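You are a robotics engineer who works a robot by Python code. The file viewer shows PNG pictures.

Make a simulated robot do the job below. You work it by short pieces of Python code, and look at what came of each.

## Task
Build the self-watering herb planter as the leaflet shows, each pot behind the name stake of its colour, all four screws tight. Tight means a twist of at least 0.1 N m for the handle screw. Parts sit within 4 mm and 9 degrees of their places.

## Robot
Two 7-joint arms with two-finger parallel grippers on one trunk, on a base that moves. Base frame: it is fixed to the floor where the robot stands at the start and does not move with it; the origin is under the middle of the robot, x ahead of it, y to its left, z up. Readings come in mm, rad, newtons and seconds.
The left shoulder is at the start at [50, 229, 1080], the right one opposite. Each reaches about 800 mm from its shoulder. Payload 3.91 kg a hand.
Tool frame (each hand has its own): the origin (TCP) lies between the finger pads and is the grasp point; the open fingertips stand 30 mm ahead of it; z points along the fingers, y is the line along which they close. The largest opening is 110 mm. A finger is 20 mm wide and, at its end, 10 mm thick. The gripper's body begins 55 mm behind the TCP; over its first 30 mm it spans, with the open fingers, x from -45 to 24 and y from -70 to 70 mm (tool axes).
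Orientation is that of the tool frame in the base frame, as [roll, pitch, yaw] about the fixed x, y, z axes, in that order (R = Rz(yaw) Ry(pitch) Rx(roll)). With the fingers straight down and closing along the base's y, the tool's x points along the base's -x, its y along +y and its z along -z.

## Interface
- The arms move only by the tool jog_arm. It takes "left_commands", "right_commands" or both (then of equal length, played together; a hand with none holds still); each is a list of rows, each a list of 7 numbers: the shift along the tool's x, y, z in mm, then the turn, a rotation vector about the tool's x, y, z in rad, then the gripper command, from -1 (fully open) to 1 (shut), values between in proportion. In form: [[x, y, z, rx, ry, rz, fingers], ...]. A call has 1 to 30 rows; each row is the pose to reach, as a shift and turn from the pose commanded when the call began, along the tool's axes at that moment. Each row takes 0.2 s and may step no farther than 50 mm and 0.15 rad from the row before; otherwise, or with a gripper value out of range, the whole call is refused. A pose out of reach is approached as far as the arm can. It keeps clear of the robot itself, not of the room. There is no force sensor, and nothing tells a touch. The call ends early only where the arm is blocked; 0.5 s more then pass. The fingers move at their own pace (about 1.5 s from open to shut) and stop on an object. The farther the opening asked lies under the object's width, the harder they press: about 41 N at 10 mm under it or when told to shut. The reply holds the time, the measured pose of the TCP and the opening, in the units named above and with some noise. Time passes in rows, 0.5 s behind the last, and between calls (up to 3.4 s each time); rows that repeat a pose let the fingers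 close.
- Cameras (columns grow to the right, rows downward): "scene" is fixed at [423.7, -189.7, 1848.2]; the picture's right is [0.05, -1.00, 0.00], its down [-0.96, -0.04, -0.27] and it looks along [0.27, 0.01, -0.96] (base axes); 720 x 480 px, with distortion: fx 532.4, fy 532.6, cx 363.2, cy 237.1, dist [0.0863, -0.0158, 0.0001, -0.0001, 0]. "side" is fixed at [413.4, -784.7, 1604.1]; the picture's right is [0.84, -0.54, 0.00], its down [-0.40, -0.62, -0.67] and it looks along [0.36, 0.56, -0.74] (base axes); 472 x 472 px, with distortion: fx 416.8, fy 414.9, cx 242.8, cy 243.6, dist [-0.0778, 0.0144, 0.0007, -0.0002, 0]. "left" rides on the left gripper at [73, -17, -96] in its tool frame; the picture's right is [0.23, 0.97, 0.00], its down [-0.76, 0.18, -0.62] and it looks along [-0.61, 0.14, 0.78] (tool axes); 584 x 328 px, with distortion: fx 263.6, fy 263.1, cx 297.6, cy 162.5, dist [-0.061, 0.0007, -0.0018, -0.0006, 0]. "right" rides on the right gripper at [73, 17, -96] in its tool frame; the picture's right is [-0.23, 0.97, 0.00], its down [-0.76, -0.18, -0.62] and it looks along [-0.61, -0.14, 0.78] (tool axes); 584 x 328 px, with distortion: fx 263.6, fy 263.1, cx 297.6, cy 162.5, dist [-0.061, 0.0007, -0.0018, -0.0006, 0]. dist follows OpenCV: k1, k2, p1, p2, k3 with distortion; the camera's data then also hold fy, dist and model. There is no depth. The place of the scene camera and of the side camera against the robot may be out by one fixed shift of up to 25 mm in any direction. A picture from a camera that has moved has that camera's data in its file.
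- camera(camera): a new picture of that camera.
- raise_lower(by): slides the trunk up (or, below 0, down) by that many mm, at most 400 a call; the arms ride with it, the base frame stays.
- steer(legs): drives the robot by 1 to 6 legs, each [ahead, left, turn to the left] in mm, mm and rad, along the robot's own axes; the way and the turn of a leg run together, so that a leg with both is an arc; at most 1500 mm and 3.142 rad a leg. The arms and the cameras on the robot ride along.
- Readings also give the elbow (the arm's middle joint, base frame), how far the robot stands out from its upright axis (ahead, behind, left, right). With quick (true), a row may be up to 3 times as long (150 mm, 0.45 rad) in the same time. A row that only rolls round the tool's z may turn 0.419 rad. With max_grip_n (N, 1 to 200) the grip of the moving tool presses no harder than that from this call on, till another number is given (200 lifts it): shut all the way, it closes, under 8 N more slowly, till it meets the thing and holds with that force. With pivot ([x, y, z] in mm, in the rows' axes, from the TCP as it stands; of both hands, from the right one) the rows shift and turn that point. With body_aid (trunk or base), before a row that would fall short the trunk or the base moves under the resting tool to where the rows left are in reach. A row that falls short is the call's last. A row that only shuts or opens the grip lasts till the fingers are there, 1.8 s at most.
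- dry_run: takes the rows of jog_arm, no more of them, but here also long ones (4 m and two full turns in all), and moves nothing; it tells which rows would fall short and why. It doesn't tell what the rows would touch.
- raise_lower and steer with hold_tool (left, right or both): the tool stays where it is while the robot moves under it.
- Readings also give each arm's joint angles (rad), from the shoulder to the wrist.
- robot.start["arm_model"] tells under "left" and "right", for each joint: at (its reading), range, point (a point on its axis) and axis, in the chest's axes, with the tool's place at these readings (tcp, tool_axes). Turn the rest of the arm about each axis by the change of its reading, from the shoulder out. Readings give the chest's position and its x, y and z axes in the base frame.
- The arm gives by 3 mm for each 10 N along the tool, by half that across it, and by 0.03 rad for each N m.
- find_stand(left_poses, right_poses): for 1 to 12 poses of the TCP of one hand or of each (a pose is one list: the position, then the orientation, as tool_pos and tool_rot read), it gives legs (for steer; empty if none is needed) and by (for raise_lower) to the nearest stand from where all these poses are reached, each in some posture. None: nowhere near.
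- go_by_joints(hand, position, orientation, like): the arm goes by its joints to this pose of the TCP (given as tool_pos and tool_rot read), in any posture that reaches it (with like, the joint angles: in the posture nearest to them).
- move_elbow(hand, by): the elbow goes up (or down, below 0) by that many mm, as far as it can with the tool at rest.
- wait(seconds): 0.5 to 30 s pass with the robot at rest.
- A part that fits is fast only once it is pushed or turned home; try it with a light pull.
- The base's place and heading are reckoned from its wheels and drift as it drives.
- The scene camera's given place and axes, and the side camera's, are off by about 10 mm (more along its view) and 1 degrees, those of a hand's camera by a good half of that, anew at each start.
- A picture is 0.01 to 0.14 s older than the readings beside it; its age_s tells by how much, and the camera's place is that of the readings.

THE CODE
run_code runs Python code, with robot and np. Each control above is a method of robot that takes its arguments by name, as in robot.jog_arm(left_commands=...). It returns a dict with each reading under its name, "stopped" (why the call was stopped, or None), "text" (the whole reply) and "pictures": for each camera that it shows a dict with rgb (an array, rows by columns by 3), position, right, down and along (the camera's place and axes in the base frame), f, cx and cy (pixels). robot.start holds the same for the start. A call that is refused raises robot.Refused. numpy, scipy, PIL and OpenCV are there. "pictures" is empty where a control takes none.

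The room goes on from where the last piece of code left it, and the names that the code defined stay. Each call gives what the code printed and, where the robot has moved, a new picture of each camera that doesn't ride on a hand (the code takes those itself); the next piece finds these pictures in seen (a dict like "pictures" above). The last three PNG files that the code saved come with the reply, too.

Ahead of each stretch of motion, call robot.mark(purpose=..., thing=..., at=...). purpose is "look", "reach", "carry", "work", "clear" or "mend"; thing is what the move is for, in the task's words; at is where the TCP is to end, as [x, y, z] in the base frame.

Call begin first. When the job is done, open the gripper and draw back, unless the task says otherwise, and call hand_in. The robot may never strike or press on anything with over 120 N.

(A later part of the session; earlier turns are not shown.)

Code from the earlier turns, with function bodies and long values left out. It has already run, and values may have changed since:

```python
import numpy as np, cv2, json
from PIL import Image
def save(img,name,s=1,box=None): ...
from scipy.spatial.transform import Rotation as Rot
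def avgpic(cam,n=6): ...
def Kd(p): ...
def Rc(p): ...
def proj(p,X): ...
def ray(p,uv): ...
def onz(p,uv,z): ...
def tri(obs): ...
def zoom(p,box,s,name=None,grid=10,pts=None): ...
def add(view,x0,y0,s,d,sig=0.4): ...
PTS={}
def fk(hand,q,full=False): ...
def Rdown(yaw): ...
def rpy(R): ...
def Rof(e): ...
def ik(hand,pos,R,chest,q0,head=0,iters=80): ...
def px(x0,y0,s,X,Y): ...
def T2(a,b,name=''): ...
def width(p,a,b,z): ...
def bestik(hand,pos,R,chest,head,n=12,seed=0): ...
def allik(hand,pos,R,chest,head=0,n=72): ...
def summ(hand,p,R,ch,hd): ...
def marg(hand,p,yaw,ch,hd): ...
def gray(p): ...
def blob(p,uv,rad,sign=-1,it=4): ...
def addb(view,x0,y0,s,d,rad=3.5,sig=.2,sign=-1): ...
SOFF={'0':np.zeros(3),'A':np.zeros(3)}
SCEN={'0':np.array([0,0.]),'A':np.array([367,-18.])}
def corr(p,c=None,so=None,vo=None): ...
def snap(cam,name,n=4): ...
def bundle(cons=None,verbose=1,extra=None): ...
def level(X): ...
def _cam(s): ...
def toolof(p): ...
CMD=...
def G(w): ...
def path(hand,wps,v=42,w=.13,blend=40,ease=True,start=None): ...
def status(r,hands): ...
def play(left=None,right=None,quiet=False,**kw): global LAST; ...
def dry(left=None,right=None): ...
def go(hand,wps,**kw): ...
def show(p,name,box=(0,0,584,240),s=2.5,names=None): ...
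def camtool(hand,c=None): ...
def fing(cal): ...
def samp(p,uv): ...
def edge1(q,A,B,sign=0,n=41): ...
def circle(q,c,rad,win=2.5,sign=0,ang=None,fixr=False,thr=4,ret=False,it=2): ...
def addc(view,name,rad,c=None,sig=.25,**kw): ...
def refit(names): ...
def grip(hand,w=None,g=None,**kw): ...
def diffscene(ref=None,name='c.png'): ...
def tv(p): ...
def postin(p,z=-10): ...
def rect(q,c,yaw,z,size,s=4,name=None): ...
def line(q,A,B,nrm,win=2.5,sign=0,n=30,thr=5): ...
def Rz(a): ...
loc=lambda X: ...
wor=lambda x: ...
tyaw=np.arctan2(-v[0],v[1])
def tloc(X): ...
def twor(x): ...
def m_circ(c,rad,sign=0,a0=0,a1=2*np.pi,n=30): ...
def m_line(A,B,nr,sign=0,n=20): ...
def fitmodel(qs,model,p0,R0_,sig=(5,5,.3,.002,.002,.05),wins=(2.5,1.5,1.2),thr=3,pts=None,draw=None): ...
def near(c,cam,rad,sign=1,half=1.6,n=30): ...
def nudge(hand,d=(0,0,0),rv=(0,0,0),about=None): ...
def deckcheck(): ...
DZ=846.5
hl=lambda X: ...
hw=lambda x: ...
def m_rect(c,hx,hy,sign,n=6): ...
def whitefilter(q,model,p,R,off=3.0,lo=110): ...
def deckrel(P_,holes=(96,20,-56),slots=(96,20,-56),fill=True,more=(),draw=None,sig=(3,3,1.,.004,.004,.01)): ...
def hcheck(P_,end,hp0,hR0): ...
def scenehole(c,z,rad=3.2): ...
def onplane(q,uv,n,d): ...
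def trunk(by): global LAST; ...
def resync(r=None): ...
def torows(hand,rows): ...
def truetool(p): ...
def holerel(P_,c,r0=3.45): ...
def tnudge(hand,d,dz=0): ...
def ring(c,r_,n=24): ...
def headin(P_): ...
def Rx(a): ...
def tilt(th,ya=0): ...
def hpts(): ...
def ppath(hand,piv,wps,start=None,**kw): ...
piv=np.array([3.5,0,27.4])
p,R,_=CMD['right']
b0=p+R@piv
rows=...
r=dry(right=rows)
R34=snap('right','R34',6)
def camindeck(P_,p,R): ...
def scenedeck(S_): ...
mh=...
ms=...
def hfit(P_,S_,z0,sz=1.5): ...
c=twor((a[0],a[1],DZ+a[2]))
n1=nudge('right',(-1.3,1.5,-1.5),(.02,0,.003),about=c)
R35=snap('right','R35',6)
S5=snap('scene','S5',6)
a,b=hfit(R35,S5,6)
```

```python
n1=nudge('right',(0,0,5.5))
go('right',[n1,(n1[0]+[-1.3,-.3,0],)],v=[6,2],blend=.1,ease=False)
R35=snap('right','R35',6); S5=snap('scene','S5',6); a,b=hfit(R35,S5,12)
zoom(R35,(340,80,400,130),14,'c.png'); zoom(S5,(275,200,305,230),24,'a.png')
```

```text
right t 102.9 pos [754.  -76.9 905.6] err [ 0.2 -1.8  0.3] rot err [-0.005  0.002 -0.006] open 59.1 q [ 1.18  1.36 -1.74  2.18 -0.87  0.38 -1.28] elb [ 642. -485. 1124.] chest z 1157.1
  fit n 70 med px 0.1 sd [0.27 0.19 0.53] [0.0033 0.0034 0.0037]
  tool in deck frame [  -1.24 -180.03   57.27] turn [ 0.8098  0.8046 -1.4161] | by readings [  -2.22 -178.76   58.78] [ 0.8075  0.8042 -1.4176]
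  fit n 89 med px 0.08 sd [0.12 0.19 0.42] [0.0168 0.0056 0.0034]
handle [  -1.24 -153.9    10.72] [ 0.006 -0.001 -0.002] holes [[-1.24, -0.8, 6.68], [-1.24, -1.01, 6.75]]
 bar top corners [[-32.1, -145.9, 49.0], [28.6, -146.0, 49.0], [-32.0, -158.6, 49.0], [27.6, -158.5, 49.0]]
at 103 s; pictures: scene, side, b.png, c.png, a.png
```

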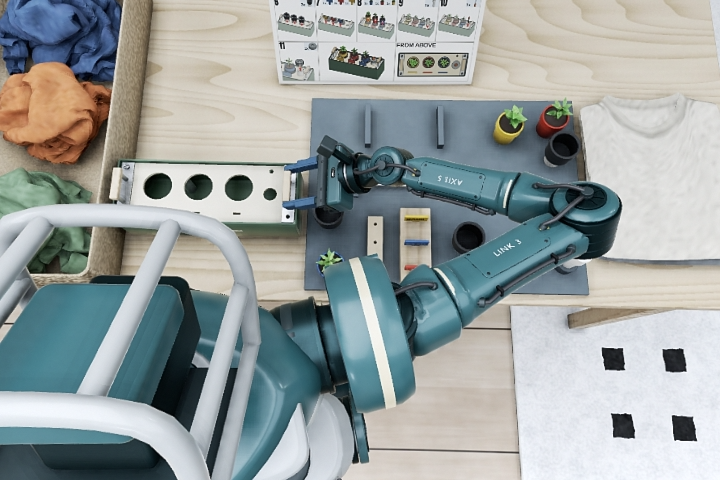

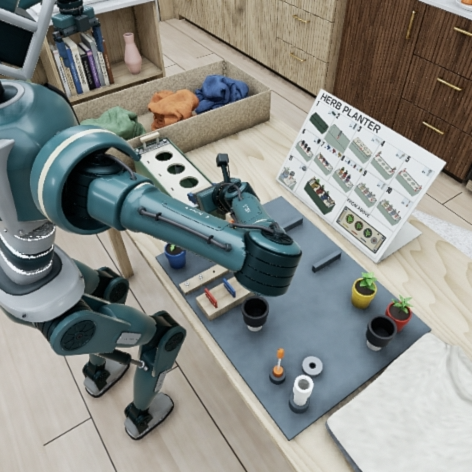

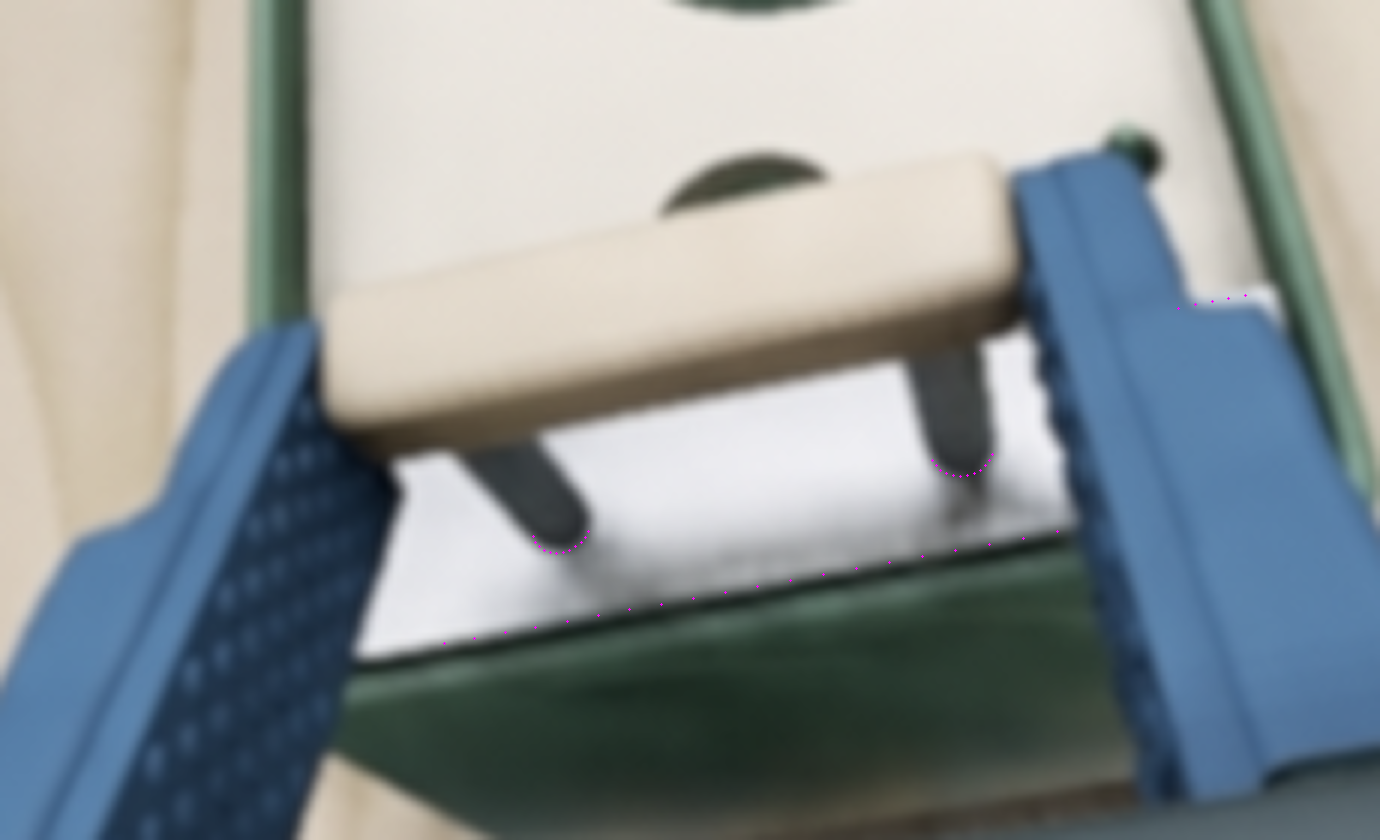

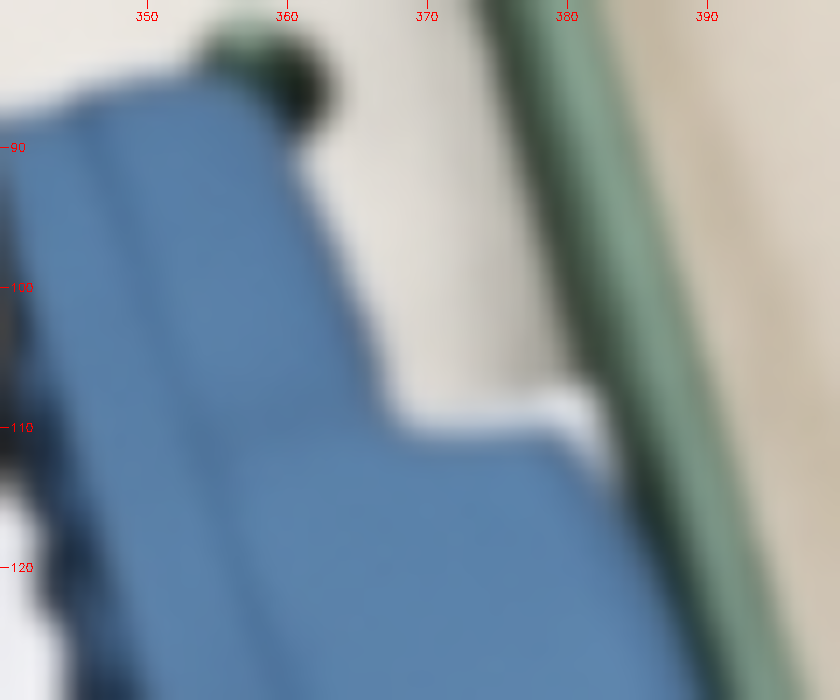

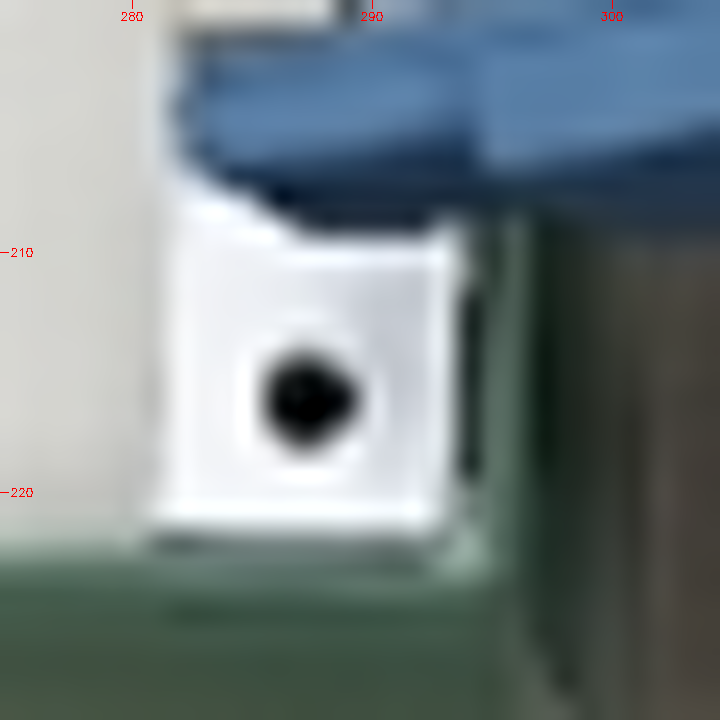

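```python
n1=nudge('right',(1.1,.9,0))
go('right',[n1,(n1[0]+[0,0,-4],)],v=[2,2],blend=.1,ease=False)
R35=snap('right','R35',6); S5=snap('scene','S5',6); a,b=hfit(R35,S5,7)
```

```text
right t 103.9 pos [755.1 -74.5 900.5] err [ 0.2 -0.3 -0.8] rot err [-0.006  0.006 -0.004] open 59.1 q [ 1.16  1.35 -1.73  2.17 -0.86  0.38 -1.3 ] elb [ 641. -486. 1121.] chest z 1157.3
  fit n 70 med px 0.1 sd [0.27 0.19 0.52] [0.0032 0.0033 0.0036]
  tool in deck frame [  -1.03 -178.73   52.7 ] turn [ 0.807   0.8115 -1.4192] | by readings [  -1.63 -177.19   54.48] [ 0.8045  0.8109 -1.4197]
  fit n 89 med px 0.14 sd [0.13 0.21 0.45] [0.0172 0.0056 0.0036]
handle [  -1.33 -152.48    6.47] [-0.015  0.    -0.003] holes [[-1.33, 0.67, 2.49], [-1.34, 0.37, 2.45]]
 bar top corners [[-32.0, -144.6, 44.8], [28.7, -145.0, 44.8], [-31.8, -157.3, 44.8], [27.8, -157.5, 44.8]]
at 104 s; pictures: scene, side, b.png
```

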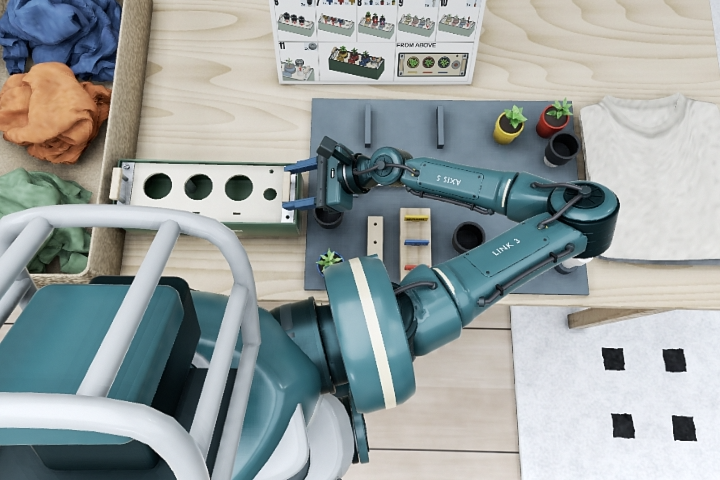

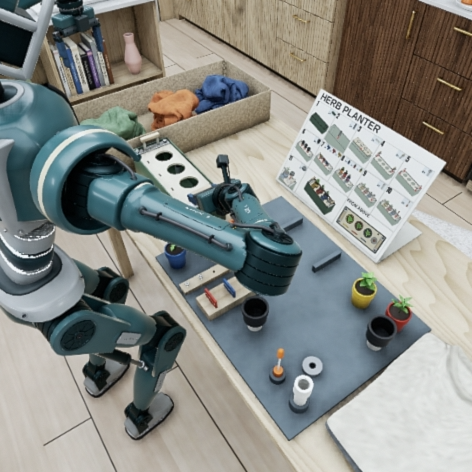

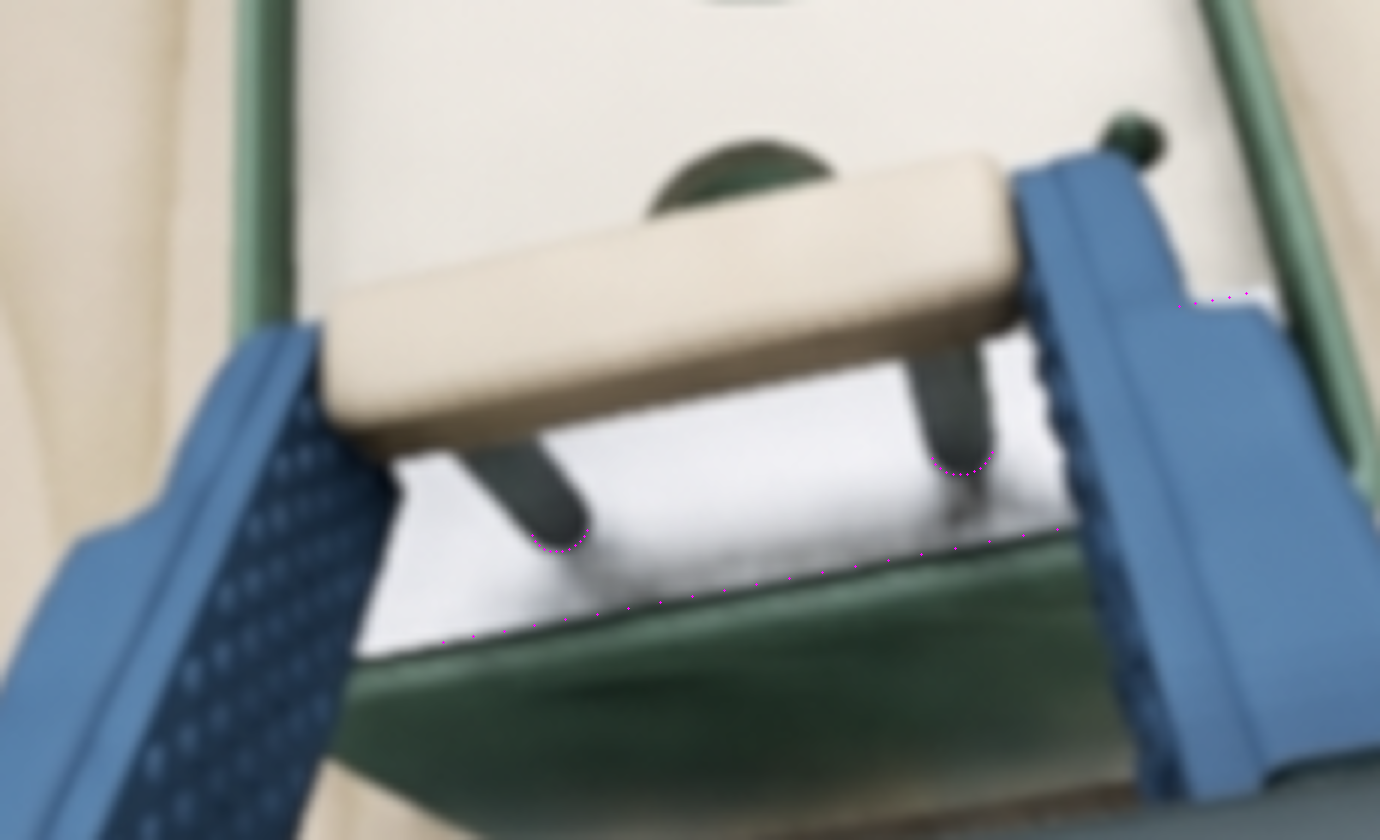

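```python
n1=nudge('right',(.9,-.4,-.8))
go('right',[n1,(n1[0]+[0,0,-2.7],)],v=[2,3],blend=.1,ease=False)
R35=snap('right','R35',6); S5=snap('scene','S5',6); a,b=hfit(R35,S5,4,.5)
print(scenehole((-46,-153),DZ+4))
```

```text
right t 104.5 pos [755.9 -73.3 897.7] err [ 0.1  1.3 -0.1] rot err [-0.006  0.005 -0.006] open 59.1 q [ 1.15  1.35 -1.73  2.16 -0.85  0.38 -1.31] elb [ 643. -487. 1117.] chest z 1157.3
  fit n 70 med px 0.1 sd [0.27 0.19 0.54] [0.0032 0.0033 0.0036]
  tool in deck frame [  -0.57 -178.52   49.46] turn [ 0.8077  0.815  -1.4194] | by readings [  -1.13 -176.57   50.71] [ 0.8065  0.8134 -1.4168]
  fit n 90 med px 0.17 sd [0.15 0.17 0.35] [0.0176 0.0055 0.0036]
handle [  -0.86 -152.29    4.04] [-0.013  0.     0.   ] holes [[-0.86, 0.69, 0.05], [-0.86, 0.73, 0.04]]
 bar top corners [[-31.2, -144.9, 42.3], [29.1, -145.4, 42.3], [-31.0, -157.5, 42.3], [28.2, -157.8, 42.3]]
[ -46.7 -152.7  850.5]
at 105 s; pictures: scene, side, b.png
```

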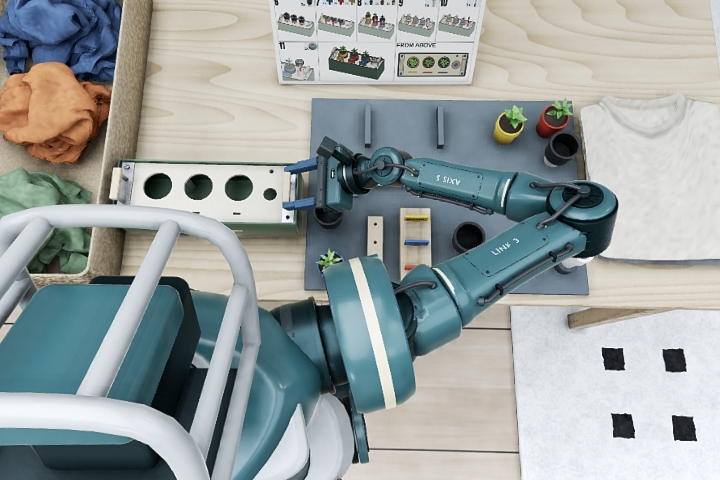

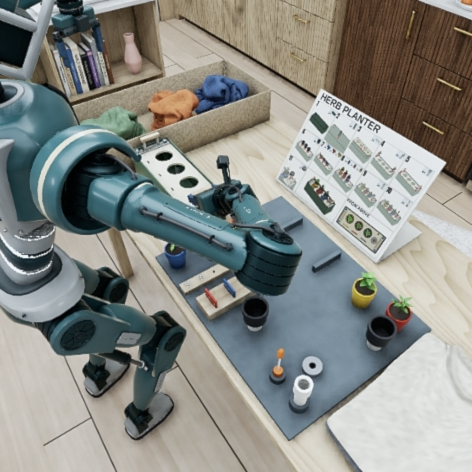

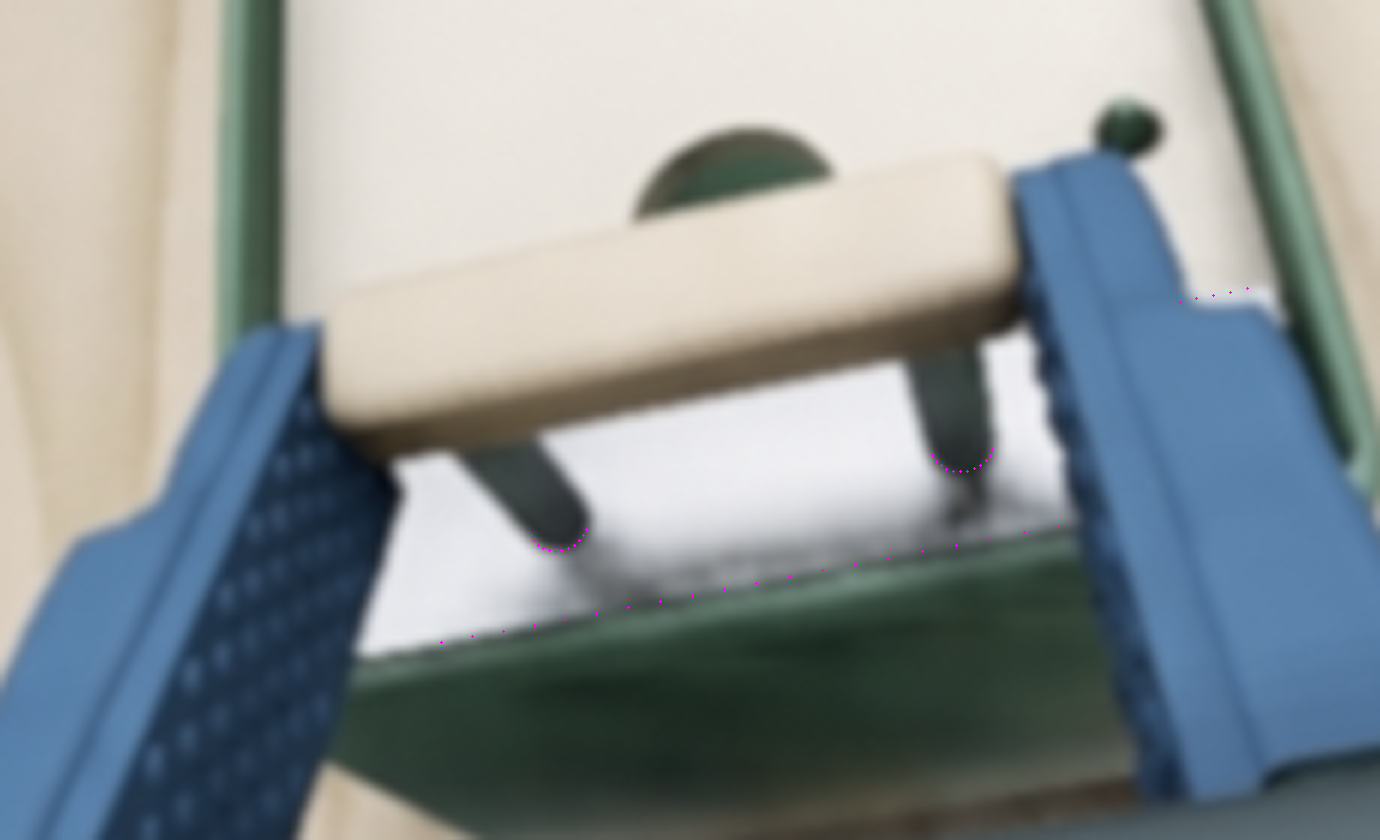

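```python
go('right',[nudge('right',(.5,-.4,-.3))],v=2,quiet=True)
print(scenehole((-46,-153),DZ+4))
robot.mark(purpose='clear',thing='handle',at=[745,-190,960])
grip('right',76,quiet=True)
p,R,_=CMD['right']
rows=path('right',[(p-32*R[:,2]+[0,0,8],),([755,-185,955],Rdown(-np.pi/2),G(24))],v=[18,30],blend=12)
r=dry(right=rows); assert 'every row' in r['text']
play(right=rows)
print(scenehole((-46,-153),DZ+4),scenehole((46,-153),DZ+4))
S5=snap('scene','S5',4); zoom(S5,(100,145,310,240),7,'c.png')
```

```text
[ -45.9 -153.4  850.5]
DRY every row is in reach
right t 108.2 pos [ 755.  -184.5  954.5] err [ 0.   0.5 -0.5] rot err [-0.002  0.002 -0.004] open 24.5 q [ 1.57  1.29 -1.62  2.34 -1.61  1.53 -0.22] elb [ 669. -470. 1156.] chest z 1157.7
[ -45.9 -153.5  850.5] [  46.9 -153.7  850.5]
at 108 s; pictures: scene, side, c.png
```

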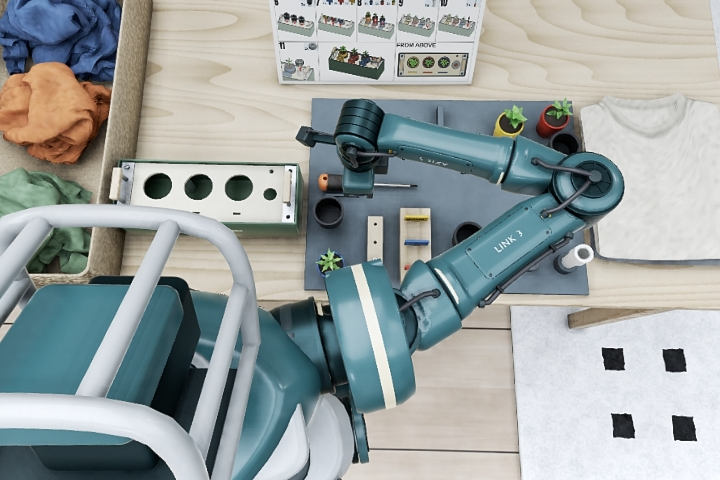

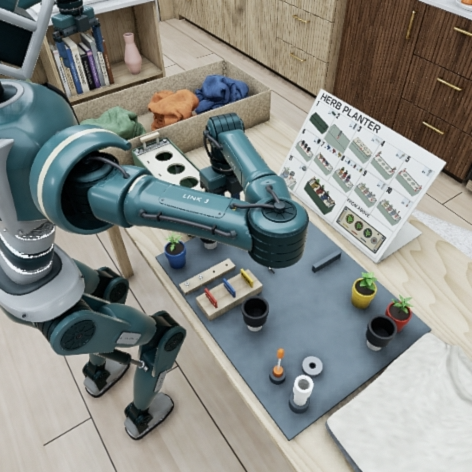

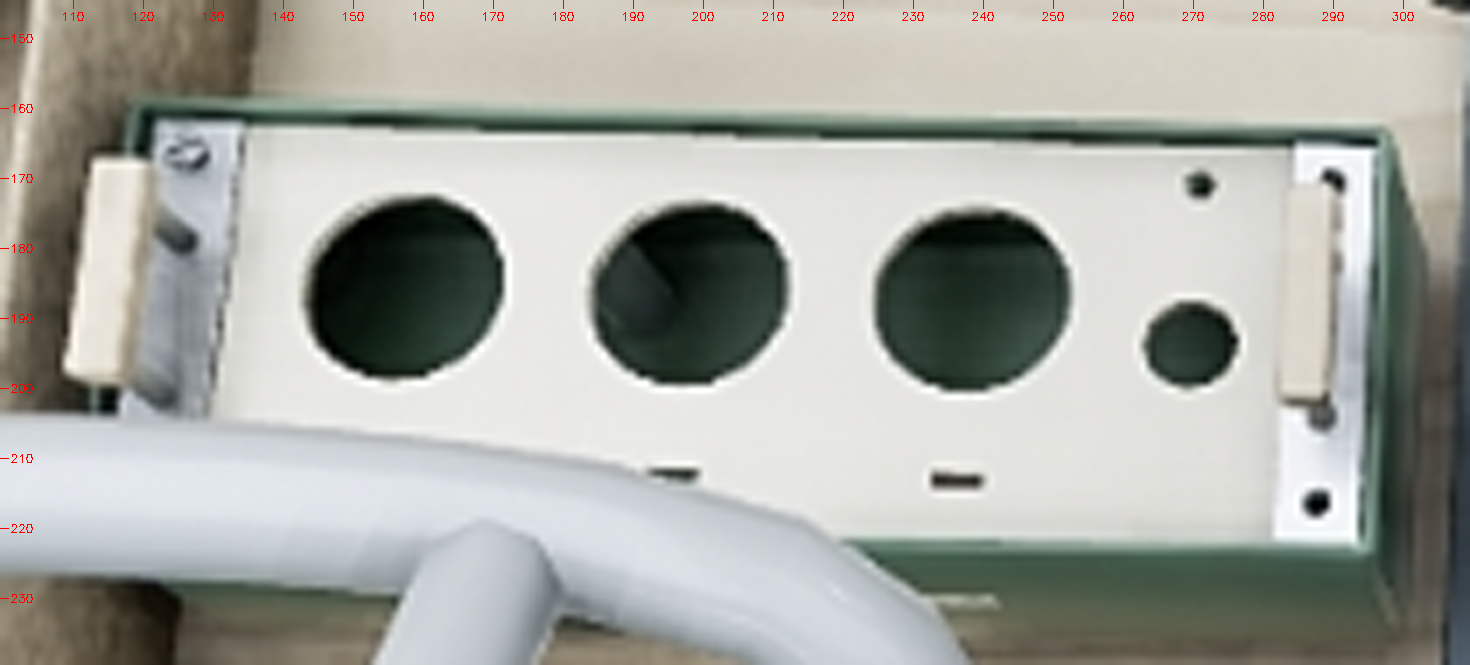

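```python
robot.mark(purpose='reach',thing='screw',at=[647,-219,813])
r=robot.steer(legs=[[-36,-37,-0.045]]); LAST=r; print(r['stopped'],r['robot x, y, heading'],r['chest position'],r['chest axes'][0],r['trunk travel left (down, up)'])
resync()
def trunk(by):
    global LAST
    z0=LAST['chest position'][2]; r=robot.raise_lower(by=by); LAST=r
    if r['stopped']: resync()
    else:
        for h_ in CMD: CMD[h_][0]=CMD[h_][0]+[0,0,by]
    print('trunk moved',r['chest position'][2]-z0); status(r,['left','right']); return r
trunk(100)
R36=snap('right','R36',4); show(R36,'a.png')
```

```text
None [340.3, -65.0, 0.245] [342.4, -62.6, 1160.0] [0.9694, 0.2456, 0.0001] [-379.0, 124.0]
trunk moved 101.20000000000005
left t 111.2 pos [ 656.2  391.4 1214.9] err [ 0.2  0.4 -0.6] rot err [-0.002 -0.001  0.   ] open 110.0 q [ 1.9   1.2  -1.52  1.78  1.78 -1.9  -0.88] elb [ 384.  476. 1307.] chest z 1261.2
right t 111.2 pos [ 721.2 -245.9 1054.3] err [ 0.8 -0.8  0.5] rot err [ 0.     0.001 -0.   ] open 24.5 q [ 1.54  1.28 -1.6   2.34 -1.62  1.54 -0.22] elb [ 621. -529. 1257.] chest z 1261.2
at 111 s; pictures: scene, side, a.png
```

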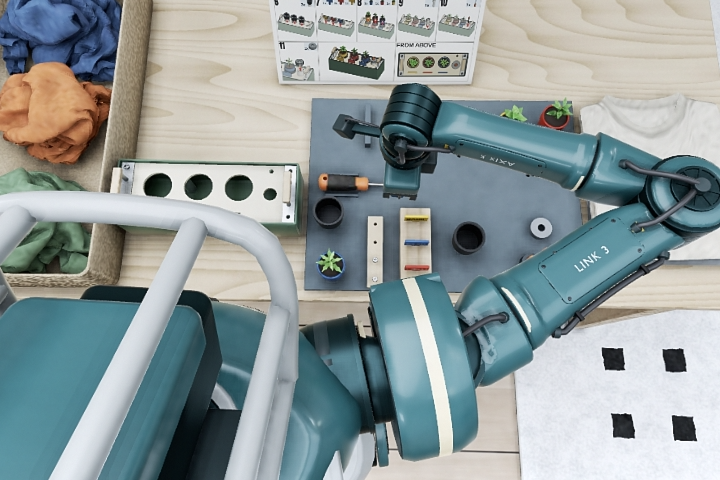

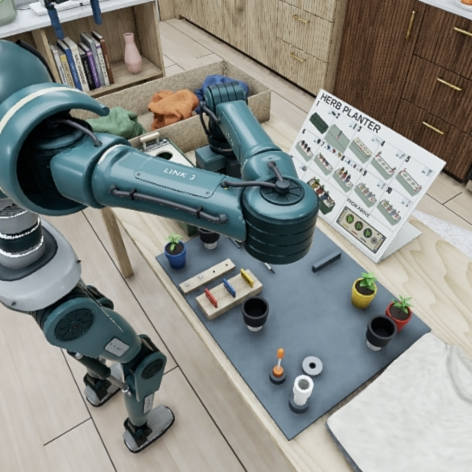

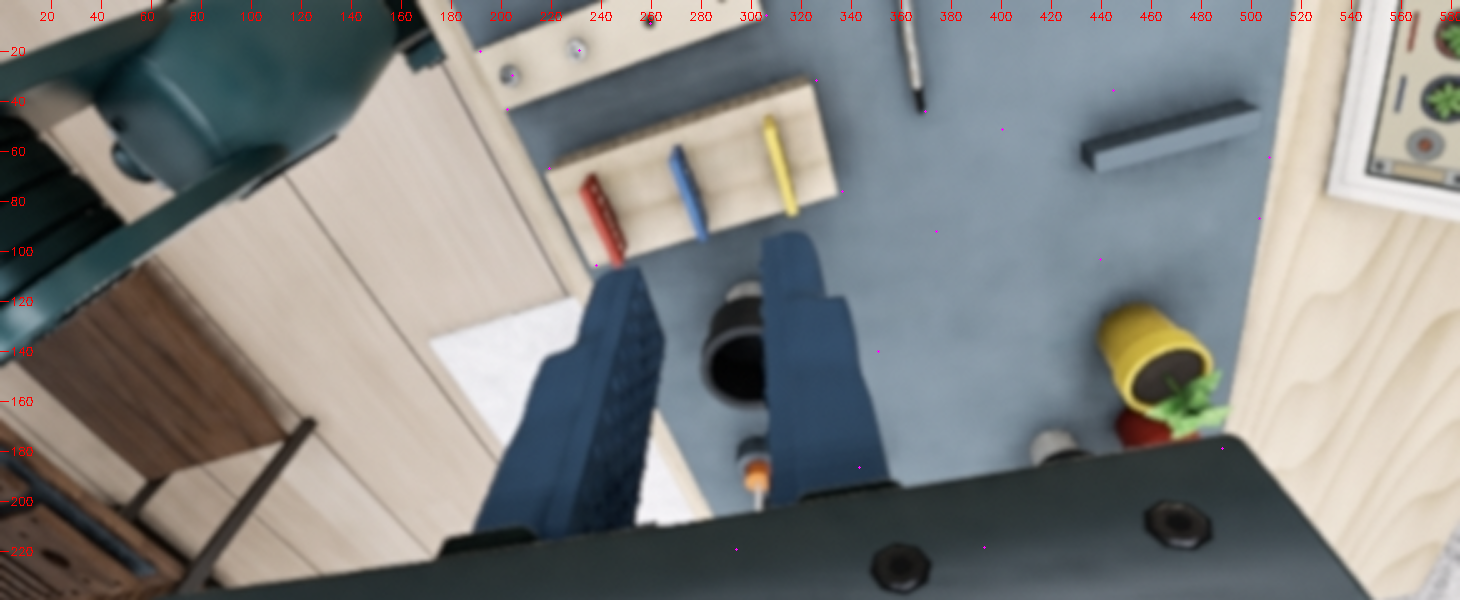

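```python
STAND='C'; SOFF['C']=np.zeros(3); SCEN['C']=np.array([342,-63.]); R36['stand']='C'; HD=.248
OB={'tank':('b',twor((0,0,0)),tyaw,(62,171),854),'barL':('b',twor((0,153,0)),tyaw,(30.5,7.5),890),'barR':('b',twor((0,-153,0)),tyaw,(30.5,7.5),890),
'basket':('b',twor((100,186,0)),tyaw,(300,5),880),'clothes':('b',twor((100,400,0)),tyaw,(300,190),940),'table':('b',[900,-200,0],tyaw,(335,800),765),
'cup1':('c',[729,-125],30,839),'cup2':('c',[690,-394],30,839),'cup3':('c',[878,-580],30,839),'potB':('c',[627,-135],30,865),'potY':('c',[937,-481],32,865),'potR':('c',[954,-570],32,865),
'fill':('c',[660,-596],18,864),'float':('c',[660,-526],8,883),'cap':('c',[730,-551],20,781),'sblock':('b',[667,-221,0],tyaw,(73,16),779),'kblock':('b',[683,-299,0],tyaw,(76,31),790),
'stY':('b',[734,-298,0],tyaw,(3,24),816),'stB':('b',[677,-300,0],tyaw,(3,24),816),'stR':('b',[620,-301,0],tyaw,(3,24),816),'sd':('b',[811,-150,0],0,(20,55),800),'leaflet':('b',[1150,-200,0],.045,(105,215),1050),
'rail1':('b',[947,-195,0],tyaw,(46,8),789),'rail2':('b',[951,-346,0],tyaw,(46,8),789)}
def handpts(hand,g):
    w=55*(1-g)/2; s=1 if hand=='right' else -1; P_=[]
    for z,t_ in((30,10),(20,10),(10,10),(0,15),(-15,15),(-30,15),(-45,15)):
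        P_+=[(x,sg*(w+y),z) for x in(-10,0,10) for sg in(1,-1) for y in(0,t_)]
    P_+=[(x,y,z) for x in(-45,-22,0,24) for y in np.linspace(-72,72,7) for z in(-55,-85)]
    P_+=[(78+a,s*18+b,-103+c) for a in(-25,25) for b in(-25,25) for c in(-25,25)]
    return np.array(P_,float)
def cylpts(c,r_,z0,z1): return np.array([p for z in np.linspace(z0,z1,3) for p in ring((c[0],c[1],z),r_,12)])
def clear(hand,rows,held=None,skip=(),lim=12,w=None,start=None):
    seq=[tuple(start or CMD[hand])]+list(rows); out={}
    for i in range(len(seq)-1):
        (pa,Ra,ga),(pb,Rb,gb)=seq[i],seq[i+1]; rv=Rot.from_matrix(Ra.T@Rb).as_rotvec()
        H_=handpts(hand,G(w) if w is not None else min(ga,gb))
        if held is not None: H_=np.vstack([H_,held])
        for s in(.2,.4,.6,.8,1):
            X=H_@(Ra@Rot.from_rotvec(rv*s).as_matrix()).T+pa+(pb-pa)*s
            for n,o in OB.items():
                if n in skip: continue
                if o[0]=='c': d=np.linalg.norm(X[:,:2]-np.array(o[1])[:2],axis=1)-o[2]; dz=X[:,2]-o[3]
                else:
                    L=np.abs((X[:,:2]-np.array(o[1])[:2])@Rz(o[2])[:2,:2])-o[3]; d=np.where((L>0).any(1),np.linalg.norm(np.clip(L,0,None),axis=1),L.max(1)); dz=X[:,2]-o[4]
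                c=np.where((d>0)&(dz>0),np.hypot(d,dz),np.maximum(d,dz)).min()
                if c<out.get(n,(1e9,))[0]: out[n]=(round(float(c),1),i)
    res={n:v for n,v in out.items() if v[0]<lim}; print('  clearance',hand,res,'rows',len(rows)); return min([v[0] for v in out.values()])
def run(hand,rows,held=None,skip=(),need=3,w=None,**kw):
    c=clear(hand,rows,held,skip,w=w); assert c>=need,'too close'
    r=robot.dry_run(**{hand+'_commands':torows(hand,rows if len(rows)<=30 else [rows[i] for i in np.round(np.linspace(0,len(rows)-1,30)).astype(int)])})
    assert 'every row' in r['text'],r['text']
    return play(**{hand:rows},**kw)
s=PTS['s2']
run('right',path('right',[([s[0]+8,s[1],880],Rdown(-np.pi/2),G(24)),([s[0]+1,s[1]+1.5,832],)],v=[42,25],blend=20))
R37=snap('right','R37',6); Tp,TR=toolof(R37); e=TR.T@(s-Tp); print(e)
zoom(R37,(200,60,330,140),10,'b.png',pts=proj(tv(R37),ring(e,5)))
```

```text
clearance right {} rows 8
right t 114.0 pos [ 650.9 -219.8  832.6] err [ 2.6 -0.6  0.6] rot err [-0.002  0.001 -0.006] open 24.5 q [ 1.04  1.03 -1.94  2.18 -2.33  1.12  0.07] elb [ 654. -484. 1164.] chest z 1261.5
[-0.51639629 -2.61667554 45.36596259]
at 114 s; pictures: scene, side, b.png
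```

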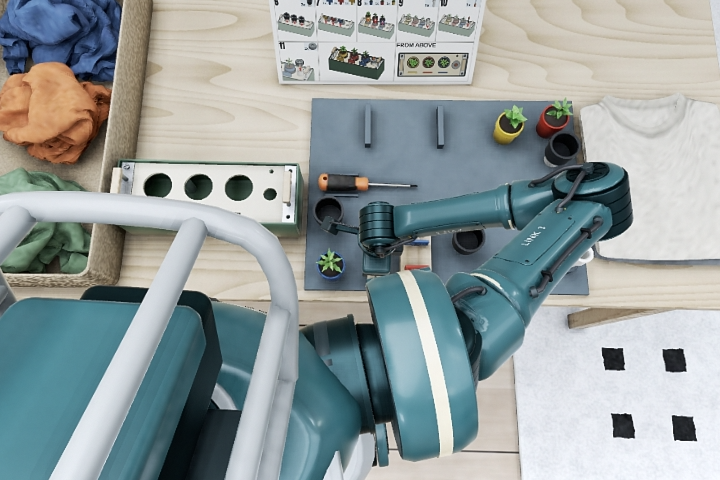

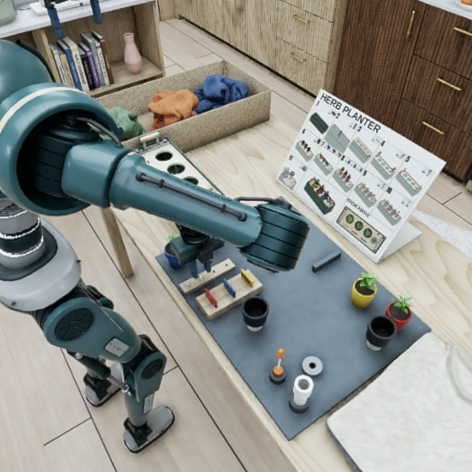

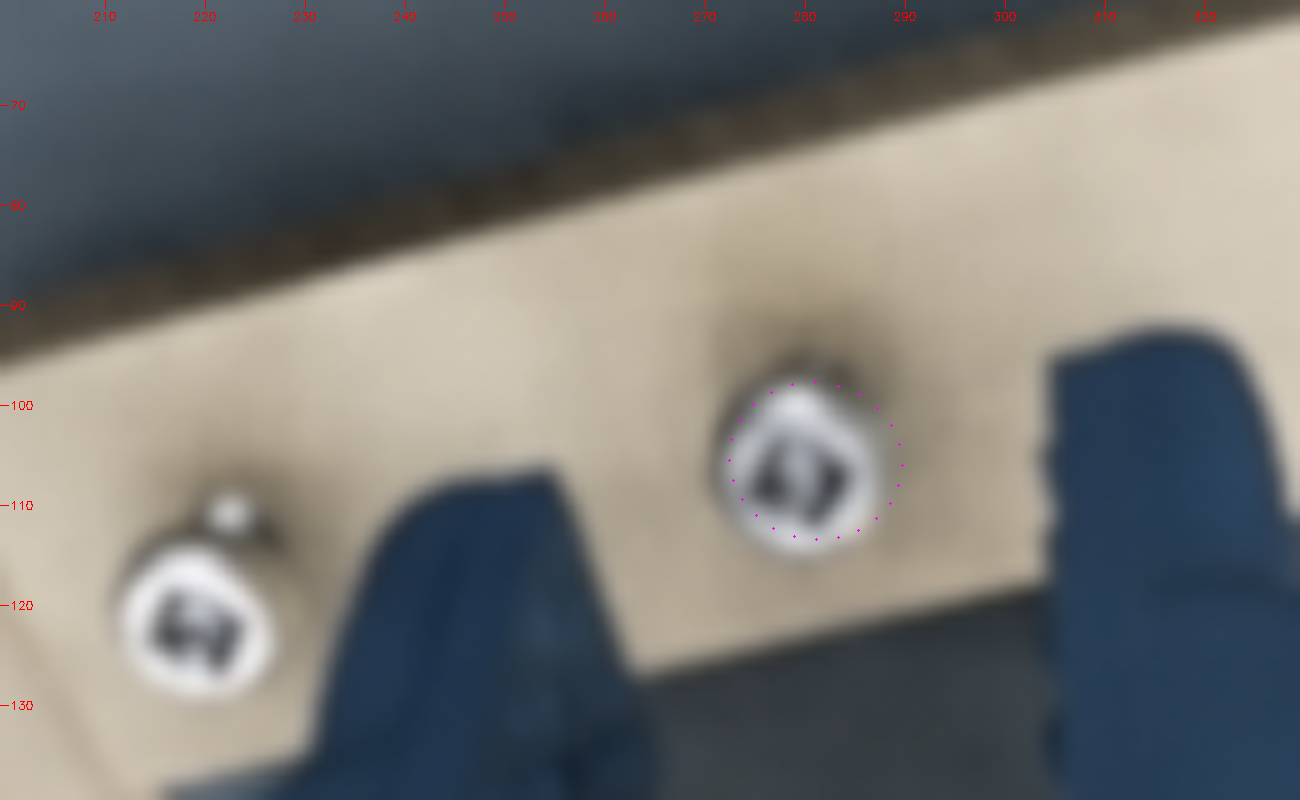

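```python
e=onz(tv(R37),[(279.6,107.2)],44.8)[0]; print(e)
go('right',[tnudge('right',(e[0]+1.5,e[1]+.5),-19.3)+(G(20),)],v=10)
grip('right',0,max_grip_n=20)
assert 8<LAST['right_opening']<11
SCR=cylpts((-1.5,0),3,30,48)
p=CMD['right'][0].copy(); tg=twor((46+1.5,-153,911))
robot.mark(purpose='carry',thing='screw',at=[tg[0],tg[1],888])
rows=path('right',[([p[0],p[1],850],),([730,-190,935],Rdown(-2.2)),(twor((56,-165,950)),Rdown(tyaw-np.pi)),(twor((49,-153,935)),),(tg,)],v=[16,35,35,20,15],blend=14)
run('right',rows,held=SCR,skip=('sblock',))
R38=snap('right','R38',6); H_,p_,R_=holerel(R38,(46,-153))
zoom(R38,(255,75,315,145),12,'b.png')
```

```text
[-0.94180921 -3.59522675 44.8       ]
right t 114.8 pos [ 646.5 -218.   813.4] err [1.3 0.6 0.7] rot err [-0.001  0.001  0.002] open 20.6 q [ 1.    1.   -1.94  2.13 -2.37  1.09  0.08] elb [ 655. -477. 1157.] chest z 1261.5
right t 115.8 pos [ 646.9 -219.   813.4] err [ 1.7 -0.4  0.7] rot err [-0.001 -0.002  0.002] open 10.1 q [ 1.    1.   -1.94  2.13 -2.37  1.09  0.08] elb [ 651. -475. 1157.] chest z 1261.5
  clearance right {'tank': (9.0, 17), 'barR': (7.0, 17), 'table': (1.5, 0)} rows 18
Traceback (most recent call last):
  File "code82", line 10, in <module>
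    run('right',rows,held=SCR,skip=('sblock',))
    ~~~^^^^^^^^^^^^^^^^^^^^^^^^^^^^^^^^^^^^^^^^
  File "code81", line 34, in run
    c=clear(hand,rows,held,skip,w=w); assert c>=need,'too close'
                                             ^^^^^^^
AssertionError: too close
at 116 s; pictures: scene, side
```

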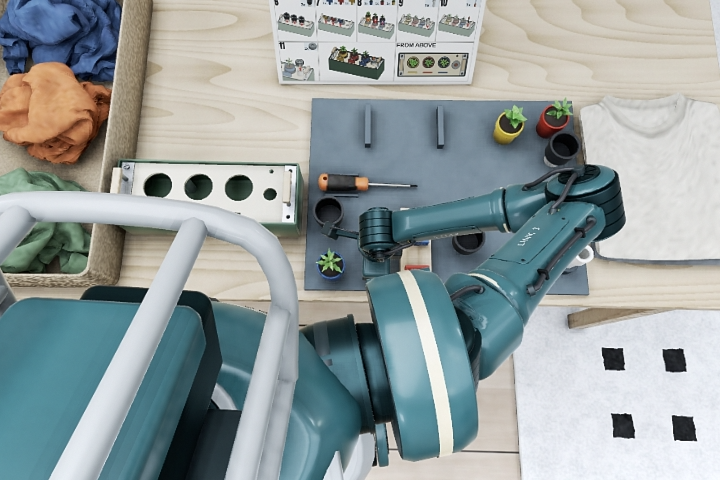

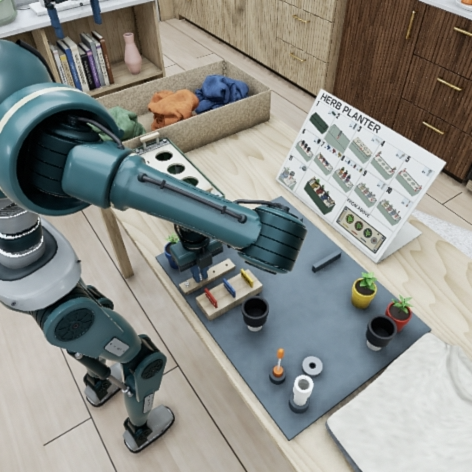

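```python
run('right',rows,held=SCR,skip=('sblock','table'))
R38=snap('right','R38',6); H_,p_,R_=holerel(R38,(46,-153))
zoom(R38,(255,75,315,145),12,'b.png')
```

```text
clearance right {'tank': (9.0, 17), 'barR': (7.0, 17)} rows 18
right t 119.9 pos [806.2 -50.2 911.7] err [ 3.1 -1.4  0.7] rot err [ 0.003 -0.002 -0.002] open 10.0 q [ 1.21  0.51 -1.58  1.62 -1.9   1.4   1.36] elb [ 735. -337. 1158.] chest z 1259.0
  fit n 138 med px 0.06 sd [0.2  0.29 0.29] [0.0016 0.0019 0.0013]
  tool in deck frame [  51.21 -155.77   65.63] turn [-1.0000e-04  5.1000e-03 -3.1414e+00] | by readings [  48.87 -154.7    65.51] [-1.3000e-03 -5.8000e-03  3.1415e+00]
  hole in tool: by deck [-5.2  -2.57 61.64] seen [-5.38 -2.2  61.64] r 3.57 res 0.05
at 120 s; pictures: scene, side, b.png
```

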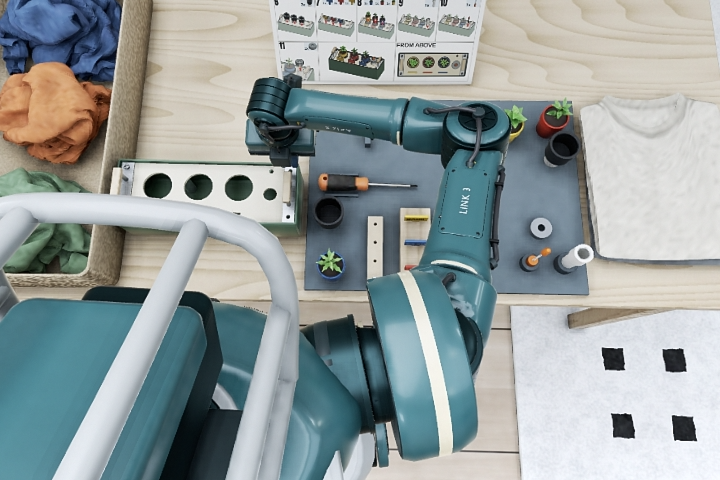

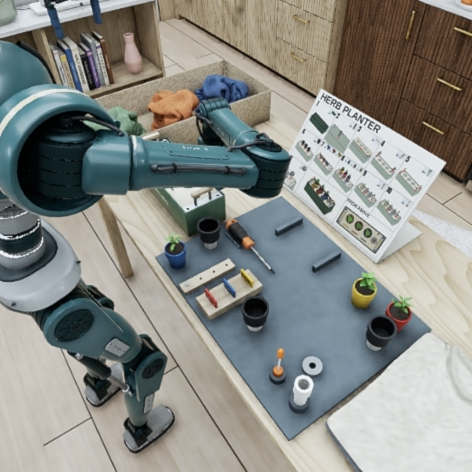

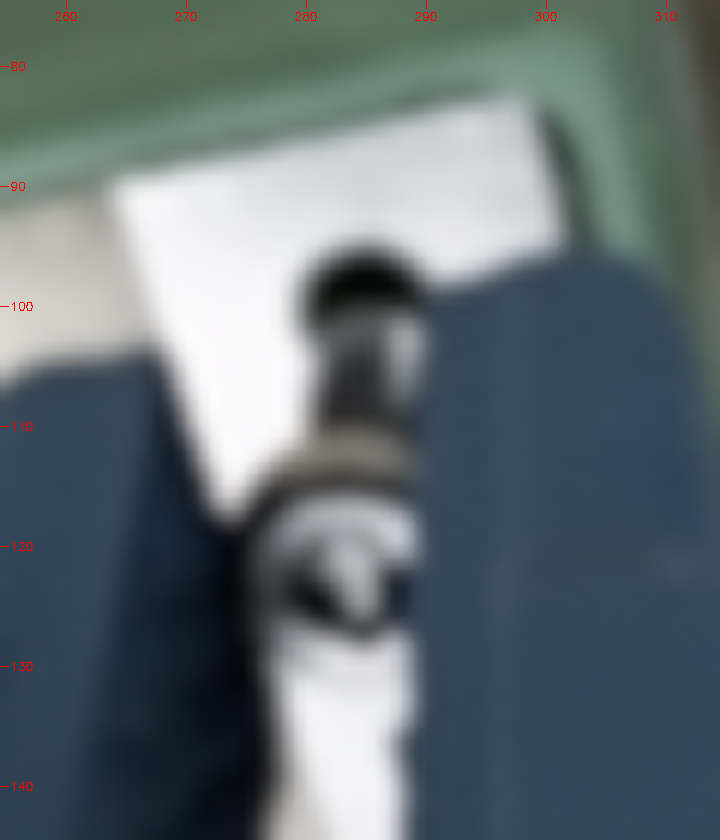

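```python
def tipat(P_,uv,z=47.4):
    a=onz(tv(P_),[uv],z)[0]; return a+[-2.1,-.3,0]
tip=tipat(R38,(285,100.4)); print(tip)
go('right',[tnudge('right',(np.array([-5.3,-2.35])-tip[:2]),-12)],v=6)
R39=snap('right','R39',6); p_,R_=deckrel(R39); W=p_+R_@[46,-153,4]+[-.1,.2,0]; print(W-tip)
Image.fromarray(np.hstack([zoom(R39,(260,80,310,140),14),zoom(R39,(260,80,310,140),14,pts=proj(tv(R39),ring(tip,2.2)+ring(W,3.45)))])).save('b.png')
```

```text
[-0.802086   -0.17309195 47.4       ]
right t 120.9 pos [800.8 -48.8 900.1] err [ 2.3 -2.1  1.1] rot err [ 0.005 -0.002 -0.002] open 10.0 q [ 1.18  0.5  -1.59  1.62 -1.92  1.38  1.38] elb [ 734. -333. 1152.] chest z 1259.0
  fit n 130 med px 0.07 sd [0.2  0.29 0.27] [0.0016 0.0018 0.0013]
  tool in deck frame [  45.41 -153.55   53.47] turn [ 1.7000e-03  6.4000e-03 -3.1406e+00] | by readings [  44.35 -153.42   54.48] [ 2.1000e-03  7.1000e-03 -3.1413e+00]
[1.23816567 0.02552658 2.07419739]
at 121 s; pictures: scene, side, b.png
```

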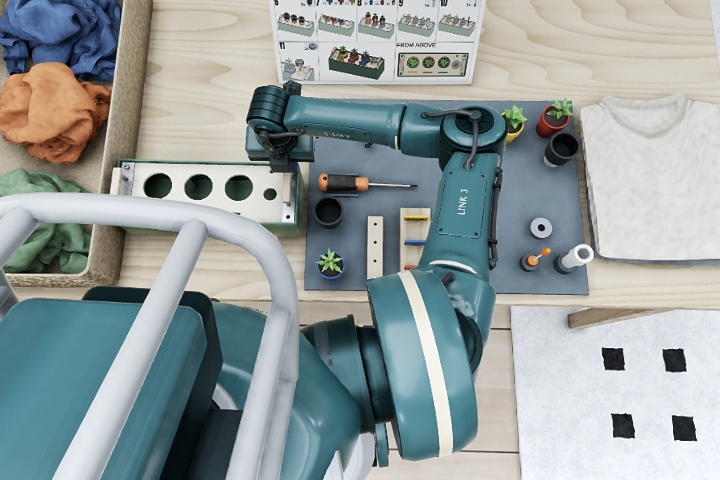

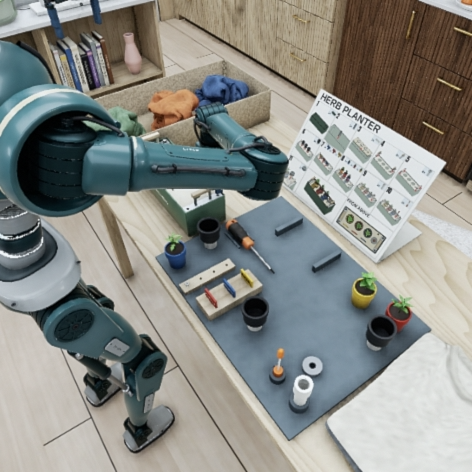

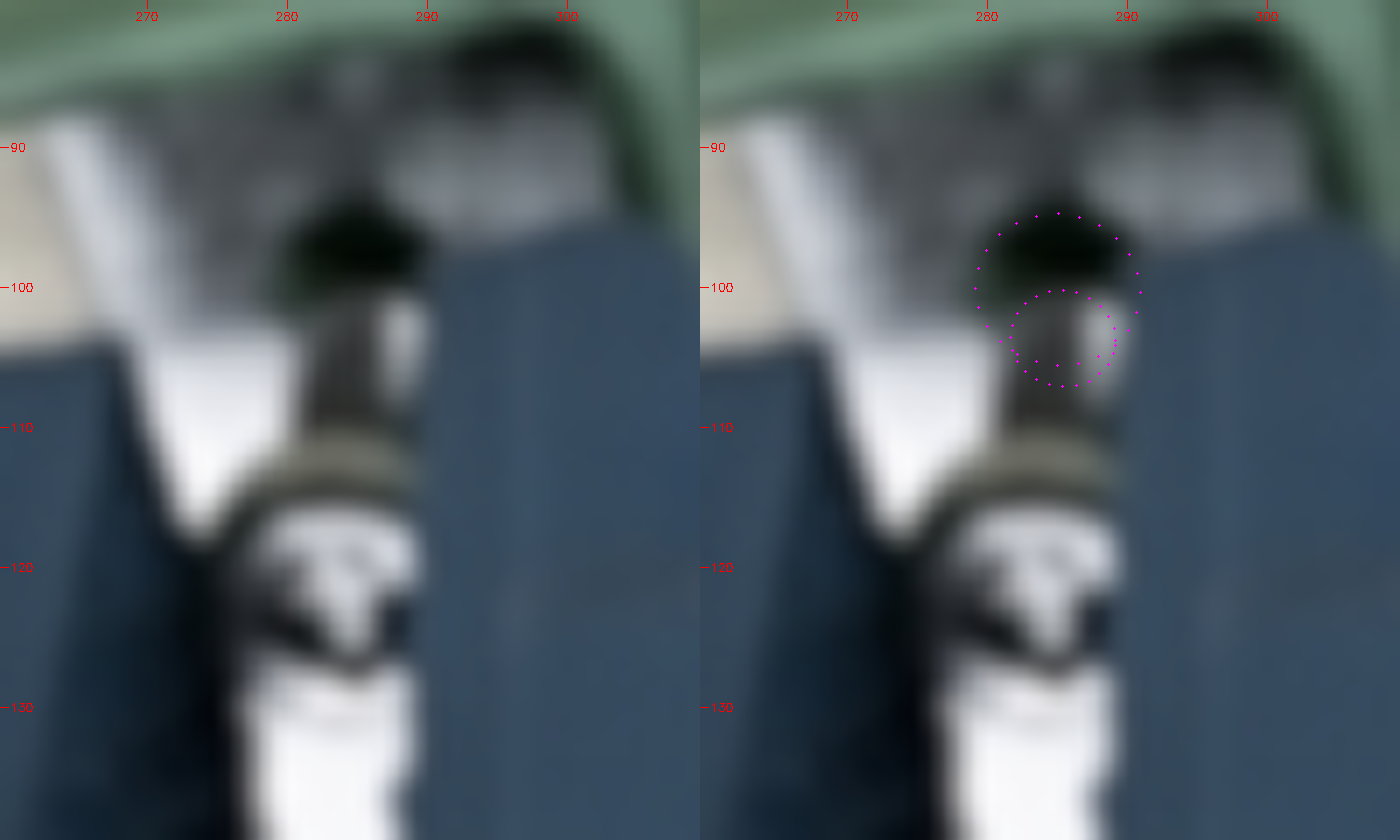

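```python
a=tnudge('right',(1.15,0),-.8)
go('right',[a,(a[0]+[0,0,-12.7],)],v=[1.5,3.2],blend=.1,ease=False)
R40=snap('right','R40',6); p_,R_=deckrel(R40); W=p_+R_@[46,-153,4]; print(W-tip)
Image.fromarray(np.hstack([zoom(R39,(260,80,310,140),14),zoom(R40,(260,80,310,140),14)])).save('b.png')
```

```text
right t 122.3 pos [801.1 -47.3 887.8] err [ 1.4 -0.6  2.3] rot err [ 0.003 -0.002 -0.002] open 10.0 q [ 1.17  0.49 -1.6   1.59 -1.94  1.36  1.36] elb [ 730. -332. 1147.] chest z 1259.0
  fit n 100 med px 0.09 sd [0.22 0.34 0.31] [0.0019 0.0026 0.0015]
  tool in deck frame [  47.64 -152.91   41.78] turn [-3.0000e-04  3.6000e-03 -3.1394e+00] | by readings [  46.5  -151.27   41.89] [ 0.0037  0.0056 -3.1412]
[-0.83356876  0.34859287 -9.6206494 ]
at 122 s; pictures: scene, side, b.png
```

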